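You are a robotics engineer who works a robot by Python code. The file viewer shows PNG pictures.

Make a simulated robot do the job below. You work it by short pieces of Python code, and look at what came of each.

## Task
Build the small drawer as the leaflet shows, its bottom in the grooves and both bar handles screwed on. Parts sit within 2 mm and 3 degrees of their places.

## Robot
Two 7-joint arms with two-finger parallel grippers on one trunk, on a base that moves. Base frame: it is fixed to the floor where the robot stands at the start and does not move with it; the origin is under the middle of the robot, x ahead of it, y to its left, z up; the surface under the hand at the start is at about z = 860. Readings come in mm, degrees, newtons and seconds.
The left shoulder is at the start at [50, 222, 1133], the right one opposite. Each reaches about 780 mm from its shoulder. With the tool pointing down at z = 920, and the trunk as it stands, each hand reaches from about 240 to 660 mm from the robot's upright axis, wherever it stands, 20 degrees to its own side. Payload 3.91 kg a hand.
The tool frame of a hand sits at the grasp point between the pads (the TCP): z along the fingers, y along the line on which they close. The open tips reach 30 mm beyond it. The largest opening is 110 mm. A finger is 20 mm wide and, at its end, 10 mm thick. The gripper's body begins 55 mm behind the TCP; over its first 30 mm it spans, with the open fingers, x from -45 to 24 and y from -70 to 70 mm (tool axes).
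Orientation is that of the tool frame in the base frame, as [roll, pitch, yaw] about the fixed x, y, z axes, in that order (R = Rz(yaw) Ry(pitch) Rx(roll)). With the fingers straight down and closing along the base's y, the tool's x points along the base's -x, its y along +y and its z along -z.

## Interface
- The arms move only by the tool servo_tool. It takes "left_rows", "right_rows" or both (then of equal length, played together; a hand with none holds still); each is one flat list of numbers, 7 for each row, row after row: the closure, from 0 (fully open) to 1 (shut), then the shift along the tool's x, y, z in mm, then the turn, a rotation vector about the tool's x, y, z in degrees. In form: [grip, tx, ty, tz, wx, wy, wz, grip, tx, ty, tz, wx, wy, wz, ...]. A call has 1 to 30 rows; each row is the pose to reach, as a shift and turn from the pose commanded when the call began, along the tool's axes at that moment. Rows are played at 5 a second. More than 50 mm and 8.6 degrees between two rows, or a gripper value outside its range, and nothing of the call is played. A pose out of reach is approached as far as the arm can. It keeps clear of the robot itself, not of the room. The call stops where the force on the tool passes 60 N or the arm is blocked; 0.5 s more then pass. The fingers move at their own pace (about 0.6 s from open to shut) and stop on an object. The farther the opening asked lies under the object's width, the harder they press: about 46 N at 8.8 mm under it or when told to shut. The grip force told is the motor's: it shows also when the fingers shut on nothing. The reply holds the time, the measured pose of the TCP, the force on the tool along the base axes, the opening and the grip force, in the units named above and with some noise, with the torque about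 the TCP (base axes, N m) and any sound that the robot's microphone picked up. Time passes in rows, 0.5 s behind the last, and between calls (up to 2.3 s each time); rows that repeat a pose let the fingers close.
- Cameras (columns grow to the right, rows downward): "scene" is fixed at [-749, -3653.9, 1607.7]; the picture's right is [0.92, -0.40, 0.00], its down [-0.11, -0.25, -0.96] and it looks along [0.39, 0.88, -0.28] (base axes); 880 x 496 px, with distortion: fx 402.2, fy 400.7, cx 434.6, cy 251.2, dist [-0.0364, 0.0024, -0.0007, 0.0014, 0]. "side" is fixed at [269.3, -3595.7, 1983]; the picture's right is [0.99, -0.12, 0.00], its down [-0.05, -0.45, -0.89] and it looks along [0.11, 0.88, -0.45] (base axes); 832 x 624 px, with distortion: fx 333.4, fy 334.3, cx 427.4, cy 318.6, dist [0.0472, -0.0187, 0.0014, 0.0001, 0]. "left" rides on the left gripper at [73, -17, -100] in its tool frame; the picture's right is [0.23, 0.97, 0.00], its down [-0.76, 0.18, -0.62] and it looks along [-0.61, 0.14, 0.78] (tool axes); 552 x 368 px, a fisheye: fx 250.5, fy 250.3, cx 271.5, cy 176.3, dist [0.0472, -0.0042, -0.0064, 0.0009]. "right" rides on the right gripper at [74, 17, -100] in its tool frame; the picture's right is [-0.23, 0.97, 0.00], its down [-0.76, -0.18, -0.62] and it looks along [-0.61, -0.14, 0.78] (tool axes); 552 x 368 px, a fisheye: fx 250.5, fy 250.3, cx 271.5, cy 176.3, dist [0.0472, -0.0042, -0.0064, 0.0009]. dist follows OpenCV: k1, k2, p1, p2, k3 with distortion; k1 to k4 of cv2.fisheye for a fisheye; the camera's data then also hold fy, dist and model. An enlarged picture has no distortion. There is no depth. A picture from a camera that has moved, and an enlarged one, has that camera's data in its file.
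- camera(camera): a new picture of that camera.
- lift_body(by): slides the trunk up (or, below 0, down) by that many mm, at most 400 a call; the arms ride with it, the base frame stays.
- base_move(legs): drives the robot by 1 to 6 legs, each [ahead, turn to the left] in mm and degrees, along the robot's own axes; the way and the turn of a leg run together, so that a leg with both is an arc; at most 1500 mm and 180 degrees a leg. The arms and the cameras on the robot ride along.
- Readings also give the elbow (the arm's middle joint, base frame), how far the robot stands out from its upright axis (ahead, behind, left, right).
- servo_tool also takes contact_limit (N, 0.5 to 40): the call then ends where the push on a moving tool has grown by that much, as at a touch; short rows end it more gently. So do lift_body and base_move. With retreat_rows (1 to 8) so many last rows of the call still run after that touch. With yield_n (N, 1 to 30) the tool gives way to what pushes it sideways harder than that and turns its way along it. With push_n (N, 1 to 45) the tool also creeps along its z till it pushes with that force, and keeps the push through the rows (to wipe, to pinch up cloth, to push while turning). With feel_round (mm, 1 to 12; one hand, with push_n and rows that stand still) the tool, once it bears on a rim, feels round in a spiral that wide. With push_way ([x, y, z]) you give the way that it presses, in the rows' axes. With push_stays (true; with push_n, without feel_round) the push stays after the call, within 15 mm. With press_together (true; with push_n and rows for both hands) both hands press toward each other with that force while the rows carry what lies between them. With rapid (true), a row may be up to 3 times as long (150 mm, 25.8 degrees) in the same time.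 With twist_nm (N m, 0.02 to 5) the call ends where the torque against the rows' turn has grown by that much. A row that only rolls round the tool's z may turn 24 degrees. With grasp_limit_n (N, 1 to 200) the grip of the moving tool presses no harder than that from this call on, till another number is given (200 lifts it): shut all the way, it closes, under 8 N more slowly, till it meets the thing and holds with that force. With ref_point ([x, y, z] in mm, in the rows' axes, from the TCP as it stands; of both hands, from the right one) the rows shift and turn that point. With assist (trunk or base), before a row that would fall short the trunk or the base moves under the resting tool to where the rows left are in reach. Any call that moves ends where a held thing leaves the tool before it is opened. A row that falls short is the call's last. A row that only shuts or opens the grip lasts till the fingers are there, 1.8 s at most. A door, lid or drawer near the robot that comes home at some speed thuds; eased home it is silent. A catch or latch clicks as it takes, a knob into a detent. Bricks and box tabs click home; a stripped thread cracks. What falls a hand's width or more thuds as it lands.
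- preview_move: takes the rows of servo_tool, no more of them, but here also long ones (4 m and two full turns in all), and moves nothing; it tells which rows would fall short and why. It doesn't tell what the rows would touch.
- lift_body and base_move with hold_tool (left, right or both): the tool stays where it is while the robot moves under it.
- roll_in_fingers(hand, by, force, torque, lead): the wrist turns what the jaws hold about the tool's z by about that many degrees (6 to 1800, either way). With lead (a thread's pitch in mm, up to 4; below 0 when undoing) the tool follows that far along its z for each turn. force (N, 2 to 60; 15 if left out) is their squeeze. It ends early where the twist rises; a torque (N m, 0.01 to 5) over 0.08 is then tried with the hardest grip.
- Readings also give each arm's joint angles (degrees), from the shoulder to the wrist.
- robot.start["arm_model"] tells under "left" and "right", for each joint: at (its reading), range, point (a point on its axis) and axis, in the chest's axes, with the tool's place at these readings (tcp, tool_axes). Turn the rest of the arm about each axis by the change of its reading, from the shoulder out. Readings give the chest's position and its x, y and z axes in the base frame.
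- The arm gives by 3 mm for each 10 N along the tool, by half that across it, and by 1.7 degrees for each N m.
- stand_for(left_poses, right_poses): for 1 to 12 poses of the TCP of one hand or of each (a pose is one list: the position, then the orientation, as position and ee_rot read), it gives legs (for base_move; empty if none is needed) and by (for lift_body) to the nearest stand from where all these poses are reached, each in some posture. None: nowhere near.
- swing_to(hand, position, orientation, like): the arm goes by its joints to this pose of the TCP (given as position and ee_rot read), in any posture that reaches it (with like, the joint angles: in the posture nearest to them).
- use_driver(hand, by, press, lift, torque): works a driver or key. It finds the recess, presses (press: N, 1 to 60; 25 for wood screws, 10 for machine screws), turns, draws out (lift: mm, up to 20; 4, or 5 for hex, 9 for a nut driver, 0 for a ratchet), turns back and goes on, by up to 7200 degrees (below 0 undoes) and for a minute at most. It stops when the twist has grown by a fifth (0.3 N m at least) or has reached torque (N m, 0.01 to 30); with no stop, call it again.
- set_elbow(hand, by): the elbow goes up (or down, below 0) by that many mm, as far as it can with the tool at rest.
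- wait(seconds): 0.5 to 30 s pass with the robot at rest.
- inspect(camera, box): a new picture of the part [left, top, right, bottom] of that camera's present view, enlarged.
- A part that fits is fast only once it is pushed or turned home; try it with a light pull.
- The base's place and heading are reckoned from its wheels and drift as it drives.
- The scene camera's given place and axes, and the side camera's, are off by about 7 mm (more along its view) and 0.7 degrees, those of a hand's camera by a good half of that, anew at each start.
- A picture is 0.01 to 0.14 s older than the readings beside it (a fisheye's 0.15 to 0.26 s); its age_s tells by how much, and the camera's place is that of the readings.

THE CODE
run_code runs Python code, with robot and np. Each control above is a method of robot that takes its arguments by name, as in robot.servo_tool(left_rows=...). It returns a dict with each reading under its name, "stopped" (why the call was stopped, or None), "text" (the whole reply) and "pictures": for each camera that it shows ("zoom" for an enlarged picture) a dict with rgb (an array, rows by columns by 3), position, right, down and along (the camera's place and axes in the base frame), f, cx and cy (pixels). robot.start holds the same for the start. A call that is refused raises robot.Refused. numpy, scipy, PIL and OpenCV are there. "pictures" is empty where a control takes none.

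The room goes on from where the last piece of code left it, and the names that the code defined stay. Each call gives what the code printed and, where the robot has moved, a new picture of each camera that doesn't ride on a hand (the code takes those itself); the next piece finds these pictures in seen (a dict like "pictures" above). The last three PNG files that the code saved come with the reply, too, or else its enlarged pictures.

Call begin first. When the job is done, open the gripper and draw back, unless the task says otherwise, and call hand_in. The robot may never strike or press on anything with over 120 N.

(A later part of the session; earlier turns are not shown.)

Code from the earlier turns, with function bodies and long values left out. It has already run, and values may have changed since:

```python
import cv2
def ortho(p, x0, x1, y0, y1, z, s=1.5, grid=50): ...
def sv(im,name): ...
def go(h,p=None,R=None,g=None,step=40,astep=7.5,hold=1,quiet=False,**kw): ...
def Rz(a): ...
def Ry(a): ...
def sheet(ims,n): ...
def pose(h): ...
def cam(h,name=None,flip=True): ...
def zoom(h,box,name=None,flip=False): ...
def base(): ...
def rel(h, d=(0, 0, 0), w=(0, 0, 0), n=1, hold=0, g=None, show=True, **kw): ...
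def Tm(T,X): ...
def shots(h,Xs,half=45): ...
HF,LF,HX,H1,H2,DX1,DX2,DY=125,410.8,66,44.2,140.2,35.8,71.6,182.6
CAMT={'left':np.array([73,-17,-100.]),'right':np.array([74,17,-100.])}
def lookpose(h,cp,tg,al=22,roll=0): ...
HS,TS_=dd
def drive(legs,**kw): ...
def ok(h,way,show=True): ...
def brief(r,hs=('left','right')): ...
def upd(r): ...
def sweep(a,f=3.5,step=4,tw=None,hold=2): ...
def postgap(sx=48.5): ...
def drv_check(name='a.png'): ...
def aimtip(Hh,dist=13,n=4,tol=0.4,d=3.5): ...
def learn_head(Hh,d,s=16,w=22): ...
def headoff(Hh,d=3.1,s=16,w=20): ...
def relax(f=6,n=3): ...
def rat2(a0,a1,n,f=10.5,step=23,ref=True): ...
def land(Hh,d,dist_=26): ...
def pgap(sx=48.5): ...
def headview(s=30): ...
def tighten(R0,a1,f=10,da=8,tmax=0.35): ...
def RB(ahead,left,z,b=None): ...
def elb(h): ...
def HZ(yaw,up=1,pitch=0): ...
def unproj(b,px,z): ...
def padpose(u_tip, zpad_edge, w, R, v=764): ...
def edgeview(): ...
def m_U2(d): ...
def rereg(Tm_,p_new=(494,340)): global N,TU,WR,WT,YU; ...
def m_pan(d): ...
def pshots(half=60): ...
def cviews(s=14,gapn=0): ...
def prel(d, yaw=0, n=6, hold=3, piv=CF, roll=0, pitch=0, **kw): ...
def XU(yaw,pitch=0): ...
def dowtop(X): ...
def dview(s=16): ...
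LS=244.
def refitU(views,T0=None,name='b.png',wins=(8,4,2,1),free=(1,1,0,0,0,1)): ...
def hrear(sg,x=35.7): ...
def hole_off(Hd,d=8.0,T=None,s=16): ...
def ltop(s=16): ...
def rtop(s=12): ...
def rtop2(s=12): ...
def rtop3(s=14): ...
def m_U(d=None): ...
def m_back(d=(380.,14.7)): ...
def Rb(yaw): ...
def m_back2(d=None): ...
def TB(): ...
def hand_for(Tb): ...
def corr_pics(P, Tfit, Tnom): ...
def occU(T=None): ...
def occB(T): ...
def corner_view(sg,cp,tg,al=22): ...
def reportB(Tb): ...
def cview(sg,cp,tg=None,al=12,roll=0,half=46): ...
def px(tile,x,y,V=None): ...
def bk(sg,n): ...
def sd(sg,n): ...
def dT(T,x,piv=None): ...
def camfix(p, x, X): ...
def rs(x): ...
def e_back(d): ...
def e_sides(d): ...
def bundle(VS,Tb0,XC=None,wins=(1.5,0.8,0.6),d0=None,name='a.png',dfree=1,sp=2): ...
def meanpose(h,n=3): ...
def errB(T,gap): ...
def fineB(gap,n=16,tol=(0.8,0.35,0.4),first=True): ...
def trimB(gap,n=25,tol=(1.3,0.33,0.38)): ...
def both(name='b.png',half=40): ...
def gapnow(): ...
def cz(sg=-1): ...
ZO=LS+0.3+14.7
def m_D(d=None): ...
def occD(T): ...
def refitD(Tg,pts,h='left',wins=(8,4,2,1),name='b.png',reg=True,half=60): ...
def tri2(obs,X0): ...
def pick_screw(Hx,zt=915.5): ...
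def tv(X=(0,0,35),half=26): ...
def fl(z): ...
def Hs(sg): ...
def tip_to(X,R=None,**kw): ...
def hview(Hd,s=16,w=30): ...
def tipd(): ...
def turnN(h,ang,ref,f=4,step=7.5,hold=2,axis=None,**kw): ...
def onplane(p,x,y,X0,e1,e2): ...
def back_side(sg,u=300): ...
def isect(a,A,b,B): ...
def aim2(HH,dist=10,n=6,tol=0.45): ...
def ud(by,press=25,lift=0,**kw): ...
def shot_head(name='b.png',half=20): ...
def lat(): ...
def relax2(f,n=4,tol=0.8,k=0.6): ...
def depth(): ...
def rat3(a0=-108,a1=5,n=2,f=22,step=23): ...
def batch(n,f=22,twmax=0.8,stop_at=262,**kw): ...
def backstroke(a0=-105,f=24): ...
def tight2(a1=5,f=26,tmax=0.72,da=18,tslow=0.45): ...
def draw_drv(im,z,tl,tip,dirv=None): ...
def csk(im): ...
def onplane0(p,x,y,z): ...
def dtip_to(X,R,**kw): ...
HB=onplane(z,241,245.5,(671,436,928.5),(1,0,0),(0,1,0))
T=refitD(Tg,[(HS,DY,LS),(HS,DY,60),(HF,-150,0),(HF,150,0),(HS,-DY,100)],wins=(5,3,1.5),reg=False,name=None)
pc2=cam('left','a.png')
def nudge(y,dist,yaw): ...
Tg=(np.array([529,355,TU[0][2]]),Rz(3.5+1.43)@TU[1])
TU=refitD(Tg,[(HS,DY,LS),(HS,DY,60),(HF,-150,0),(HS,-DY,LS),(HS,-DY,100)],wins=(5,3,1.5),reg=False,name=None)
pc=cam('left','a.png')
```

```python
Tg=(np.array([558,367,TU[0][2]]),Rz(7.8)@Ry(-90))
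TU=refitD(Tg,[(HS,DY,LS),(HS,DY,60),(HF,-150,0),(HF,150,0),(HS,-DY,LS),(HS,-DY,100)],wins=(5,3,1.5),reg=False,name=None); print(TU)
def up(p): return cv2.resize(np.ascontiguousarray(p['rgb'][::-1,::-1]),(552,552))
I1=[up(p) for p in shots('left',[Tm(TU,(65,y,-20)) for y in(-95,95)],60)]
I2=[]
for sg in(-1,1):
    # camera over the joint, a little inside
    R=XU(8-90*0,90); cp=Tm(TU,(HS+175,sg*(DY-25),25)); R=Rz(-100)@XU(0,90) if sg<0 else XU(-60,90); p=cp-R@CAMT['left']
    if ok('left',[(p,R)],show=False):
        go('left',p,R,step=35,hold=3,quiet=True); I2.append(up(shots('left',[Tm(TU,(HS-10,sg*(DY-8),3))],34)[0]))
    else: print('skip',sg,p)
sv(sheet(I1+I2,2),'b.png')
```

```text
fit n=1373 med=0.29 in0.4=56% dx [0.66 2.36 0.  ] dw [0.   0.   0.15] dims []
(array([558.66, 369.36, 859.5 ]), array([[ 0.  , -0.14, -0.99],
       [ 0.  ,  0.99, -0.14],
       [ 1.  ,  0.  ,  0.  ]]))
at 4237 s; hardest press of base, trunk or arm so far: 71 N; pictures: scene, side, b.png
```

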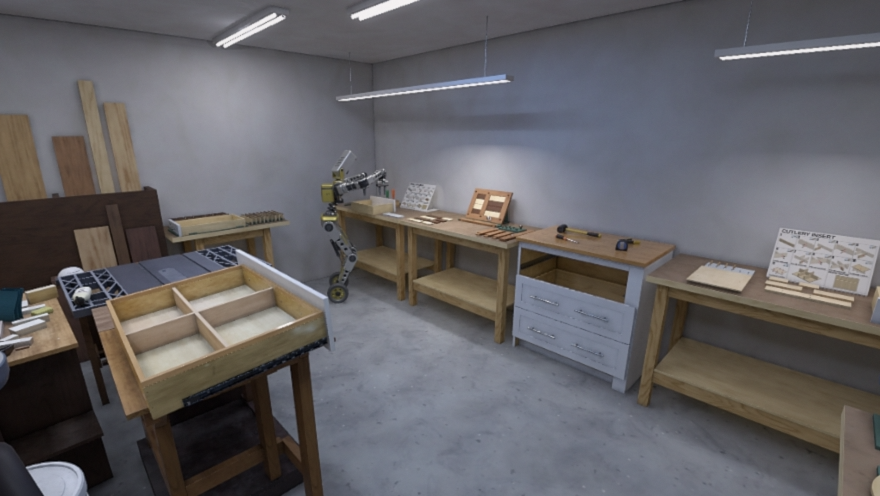

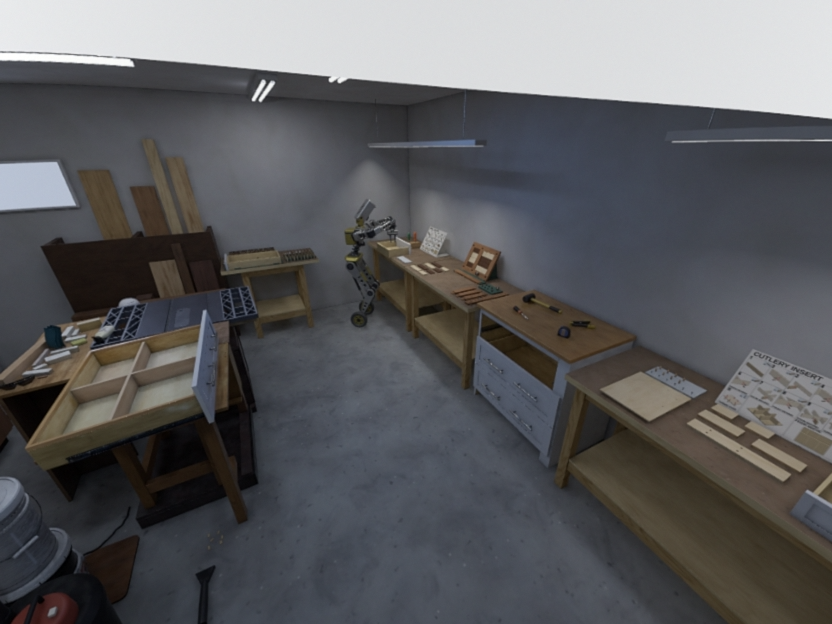

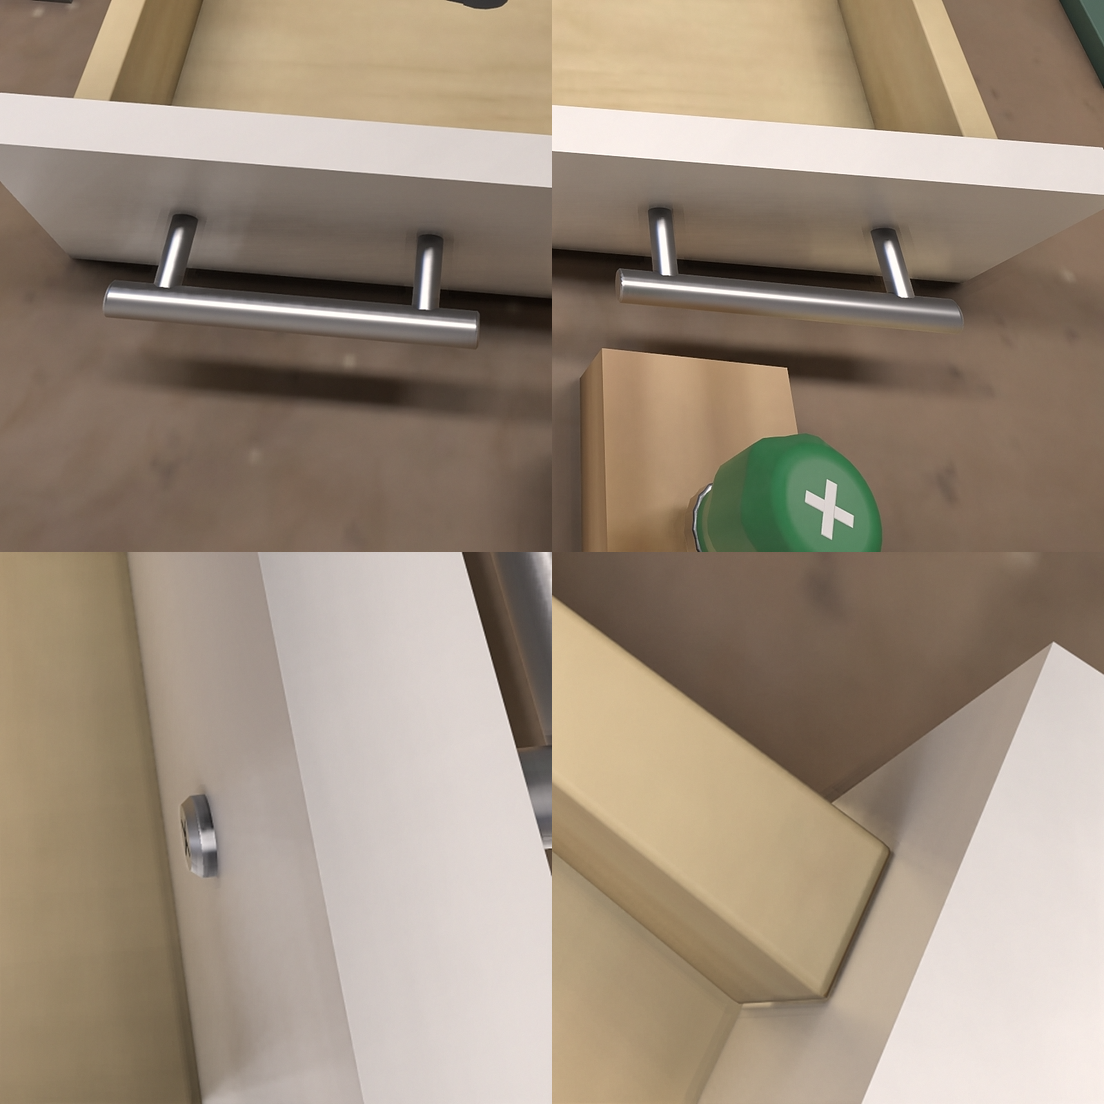

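```python
I=[]
def vw(cp,tg,pts,half,al=12,via=None):
    p,R=lookpose('left',cp,tg,al=al); way=([via] if via else [])+[(p,R)]
    if not ok('left',way,show=False): print('skip',cp); return
    for a,b in way: go('left',a,b,step=35,hold=3 if a is p else 0,quiet=True)
    for q in shots('left',pts,half): I.append(up(q))
vw(Tm(TU,(270,-60,120)),Tm(TU,(60,-60,0)),[Tm(TU,(65,-DY+12,3)),Tm(TU,(62,-95,0)),Tm(TU,(62,95,0))],45,via=((480,400,1120),XU(-120,90)))
vw(Tm(TU,(270,0,110)),Tm(TU,(60,0,LS)),[Tm(TU,(65,-DY+10,LS)),Tm(TU,(15,0,LS)),Tm(TU,(65,DY-10,LS))],40,via=((450,350,1120),XU(-80,90)))
sv(sheet(I,3),'b.png')
```

```text
at 4249 s; hardest press of base, trunk or arm so far: 71 N; pictures: scene, side, b.png
```

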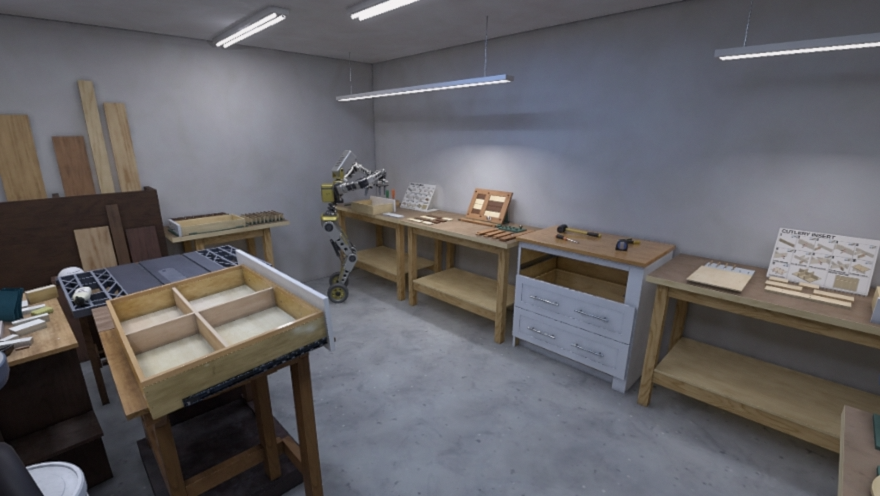

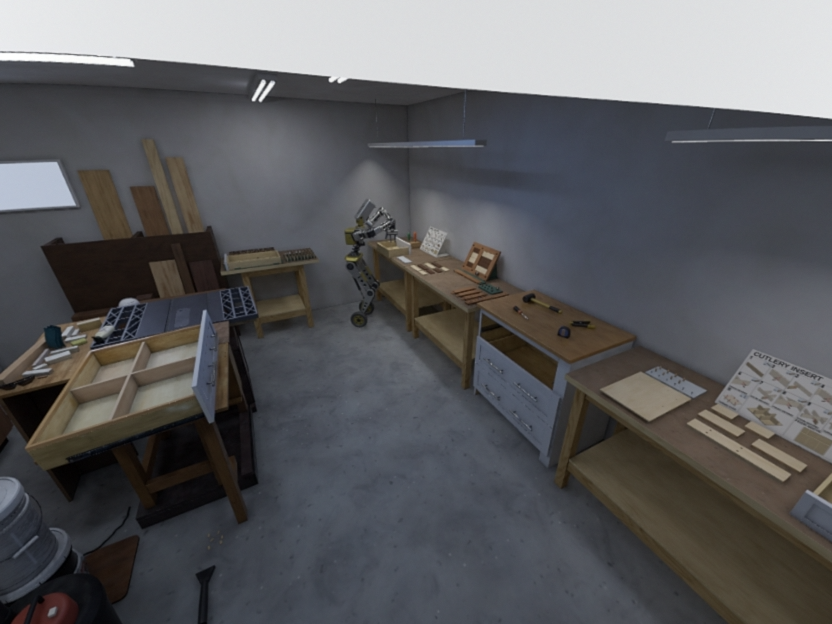

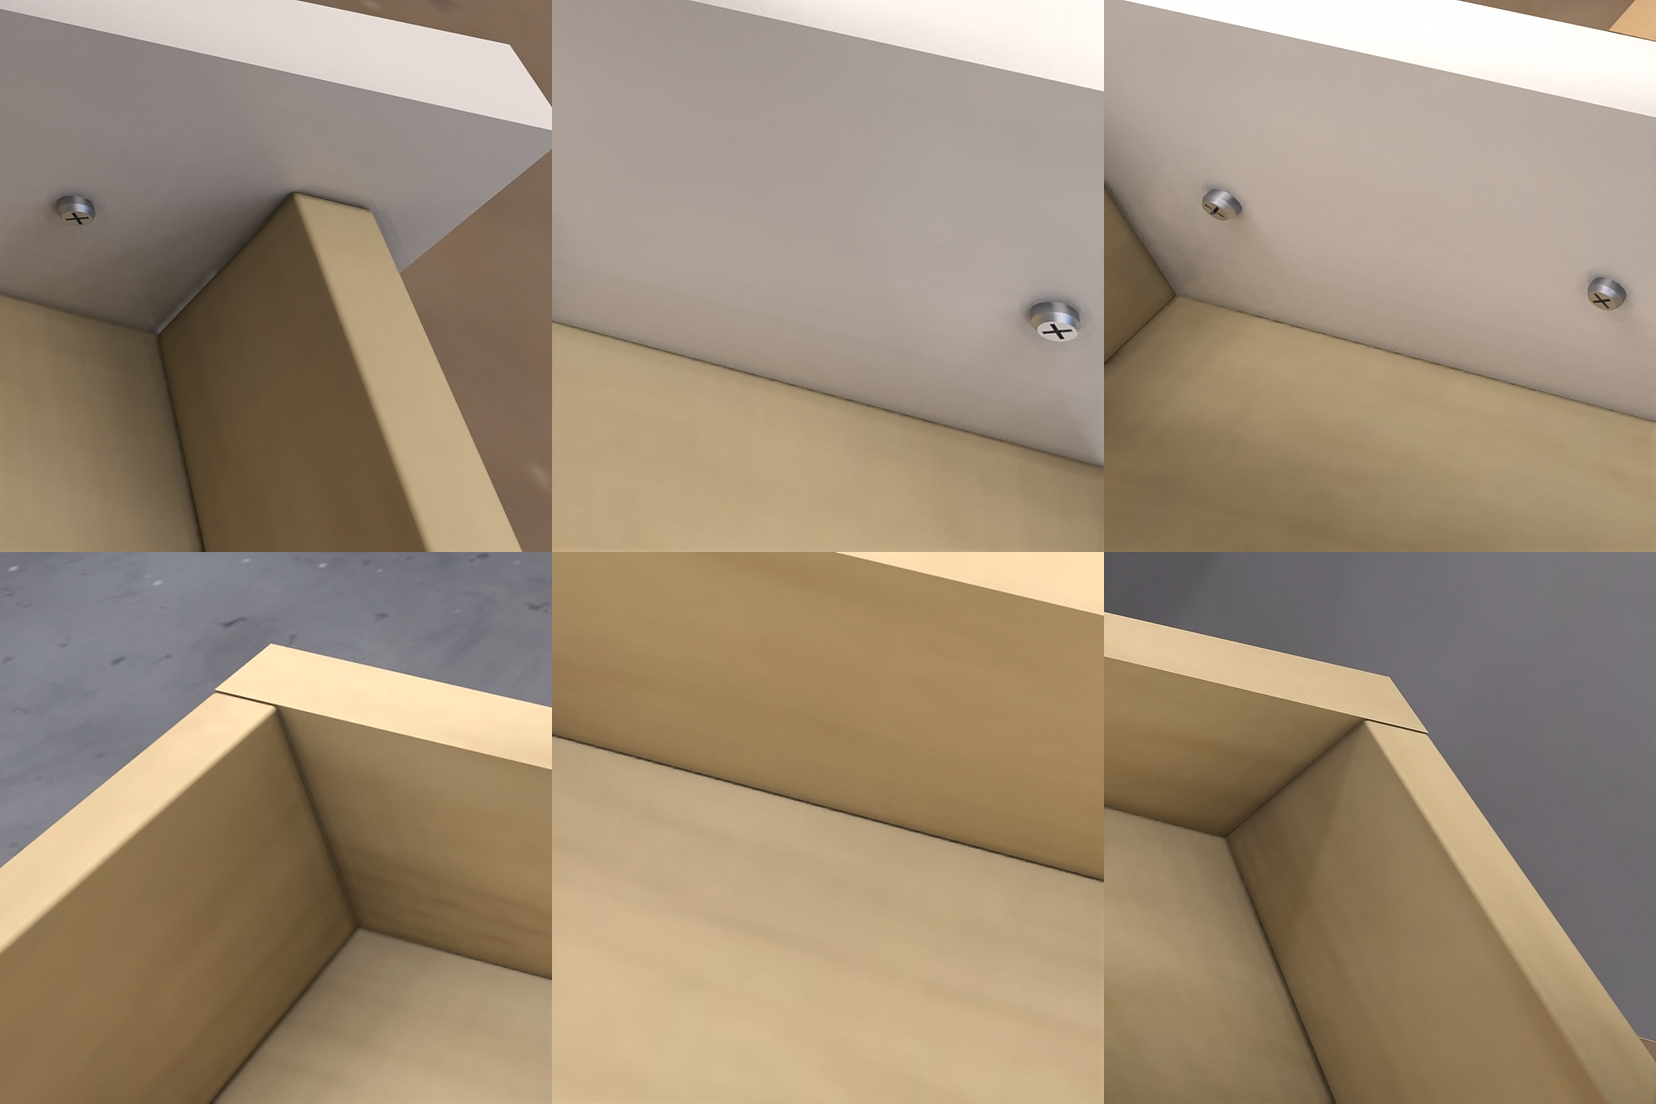

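```python
p,R=pose('left'); go('left',p+[10,0,70],R,quiet=True)
go('left',RB(420,170,1190),XU(base()[2]-25,90),g=0,step=35,quiet=True)
go('right',RB(430,-200,1150),pose('right')[1],g=0,step=35,quiet=True)
r=drive([[0,10],[-200,0]])
r=upd(robot.wait(seconds=3)); brief(r)
zoom('side',[320,190,450,288],'c.png')
```

```text
t=4256 stop=None | l p=[ 270.7  425.2 1187.8] z=[-0.003  0.002 -1.   ] x=[ 0.75 -0.66 -0.  ] F=[-0.2  1.   0. ] T=[-0.01  0.01  0.02] w=110.2 g=0 | r p=[ 175.5   67.4 1149.1] z=[ 0.002 -0.002 -1.   ] x=[ 0.1 -1.   0. ] F=[ 0.3 -0.8  0.5] T=[-0.03 -0.01  0.03] w=109.7 g=0
   hardest press of base, trunk or arm so far: 71 N
base [-181.48  385.48  -16.19] out [521.0, 293.0, 445.0, 477.0]
t=4259 stop=None | l p=[ 270.3  425.3 1187.7] z=[-0.003  0.002 -1.   ] x=[ 0.75 -0.66 -0.  ] F=[0.2 0.2 0.2] T=[ 0.02 -0.    0.  ] w=110.2 g=0 | r p=[ 175.2   67.6 1149. ] z=[ 0.    -0.002 -1.   ] x=[ 0.1 -1.   0. ] F=[ 0.7 -0.1 -0.6] T=[ 0.03 -0.02 -0.02] w=109.7 g=0
   hardest press of base, trunk or arm so far: 71 N
at 4259 s; hardest press of base, trunk or arm so far: 71 N; pictures: scene, side, c.png
```

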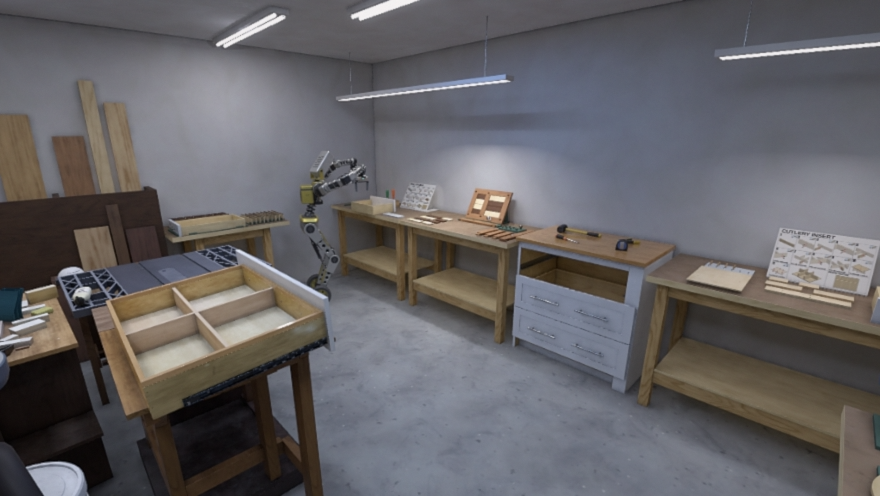

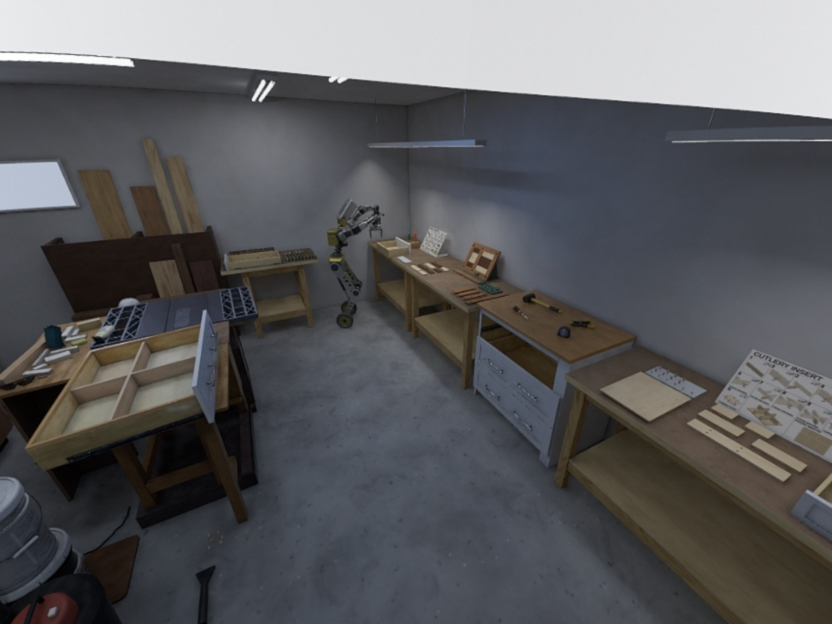

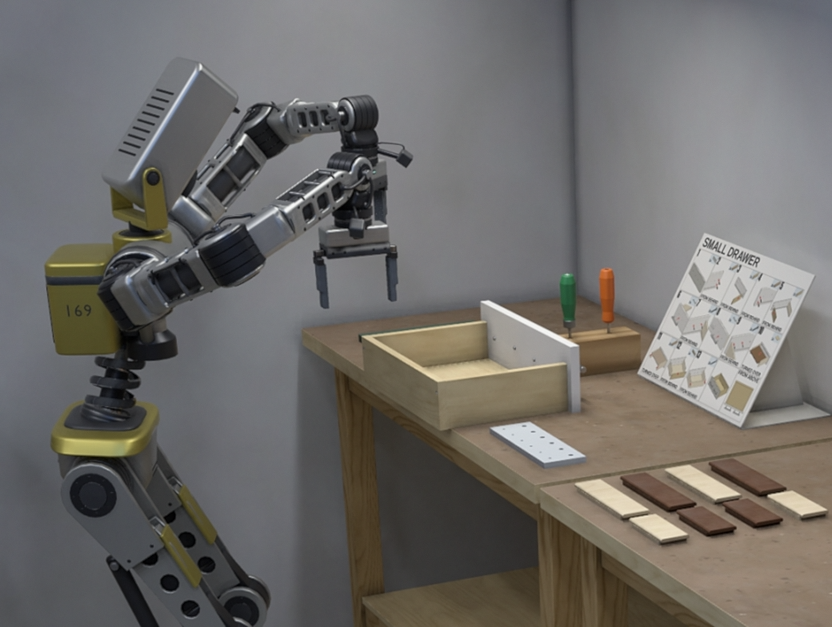

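```python
r = robot.wait(seconds=1)
print(r["text"])
from PIL import Image
for c in ["left","right","side"]:
    p = robot.camera(camera=c)["pictures"][c]
    Image.fromarray(np.asarray(p["rgb"]).astype(np.uint8)).save(f"last_{c}.png")
```

```text
t: 4259.6
left_position: [175.2, 492.9, 1187.7]
left_ee_rot: [-180.0, 0.2, -29.4]
left_force: [0.1, -0.8, 0.3]
left_mean force: [0.14, -0.08, 0.23]
left_torque: [0.0, -0.01, 0.0]
left_gripper_width: 110.2
left_grasp_force: 0.1
left_joint angles: [135.4, 34.3, -108.9, 88.9, -53.5, 99.6, 26.2]
left_elbow: [2.8, 715.9, 1318.4]
right_position: [156.4, 123.2, 1149.0]
right_ee_rot: [180.0, -0.1, -72.5]
right_force: [0.6, 0.0, 0.4]
right_mean force: [0.27, 0.01, -0.18]
right_torque: [0.02, 0.03, 0.03]
right_gripper_width: 109.7
right_grasp_force: 0.1
right_joint angles: [118.5, 43.9, -91.2, 94.1, 112.3, -106.6, -58.3]
right_elbow: [-36.1, -70.3, 1249.5]
trunk travel left (down, up): [-383.0, 99.0]
robot x, y, heading: [-257.6, 357.2, -4.1]
stands out: [521.0, 293.0, 445.0, 477.0]
chest position: [-258.1, 360.8, 1141.5]
chest axes: [[0.9975, -0.071, 0.0], [0.071, 0.9975, 0.0], [0.0, 0.0, 1.0]]
hardest press of base, trunk or arm so far: 71 N
stops so far: 3
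at 4260 s; hardest press of base, trunk or arm so far: 71 N; pictures: scene, side, last_left.png, last_right.png, last_side.png
```

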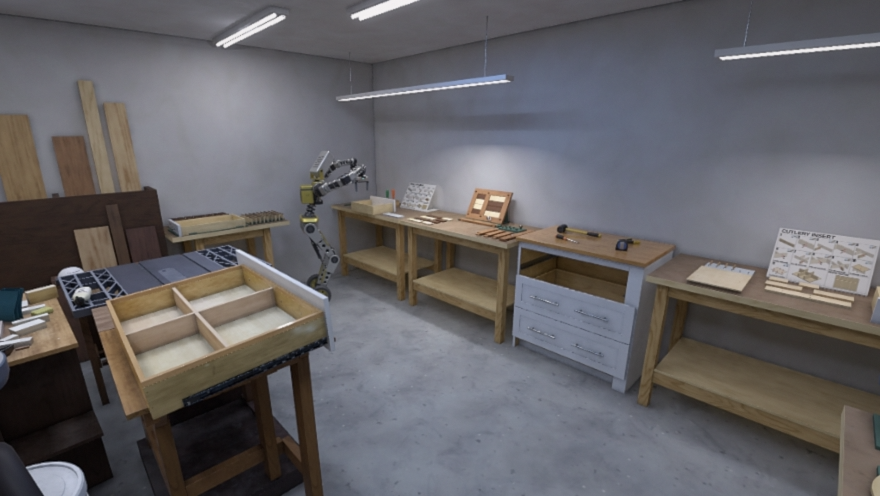

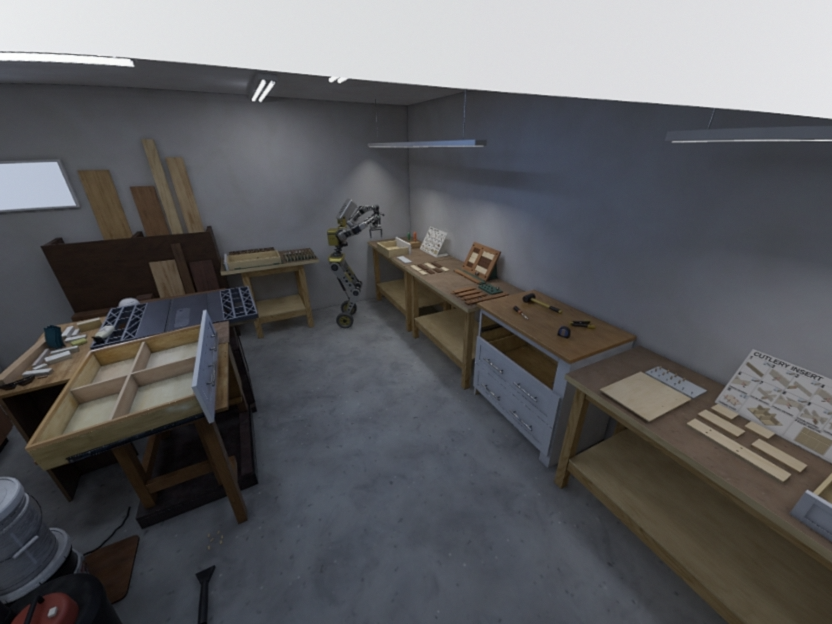

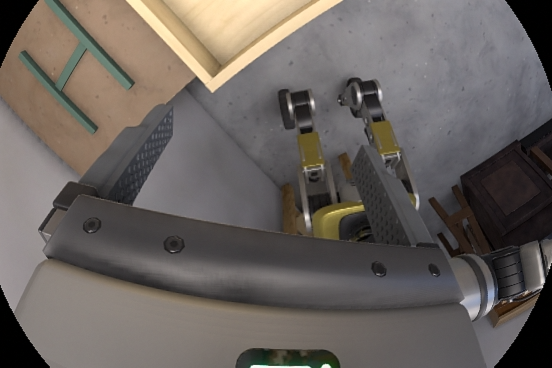

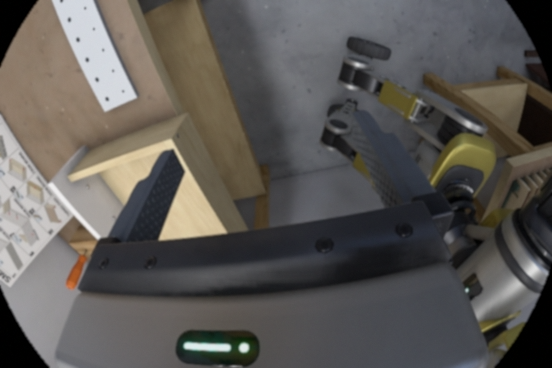

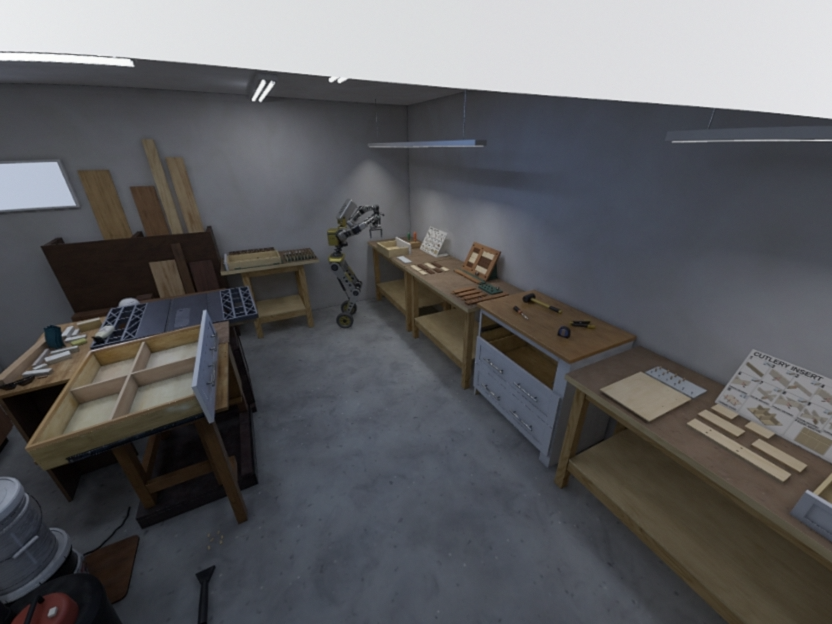

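Request:
hand_in()

```text
Handed in.
```

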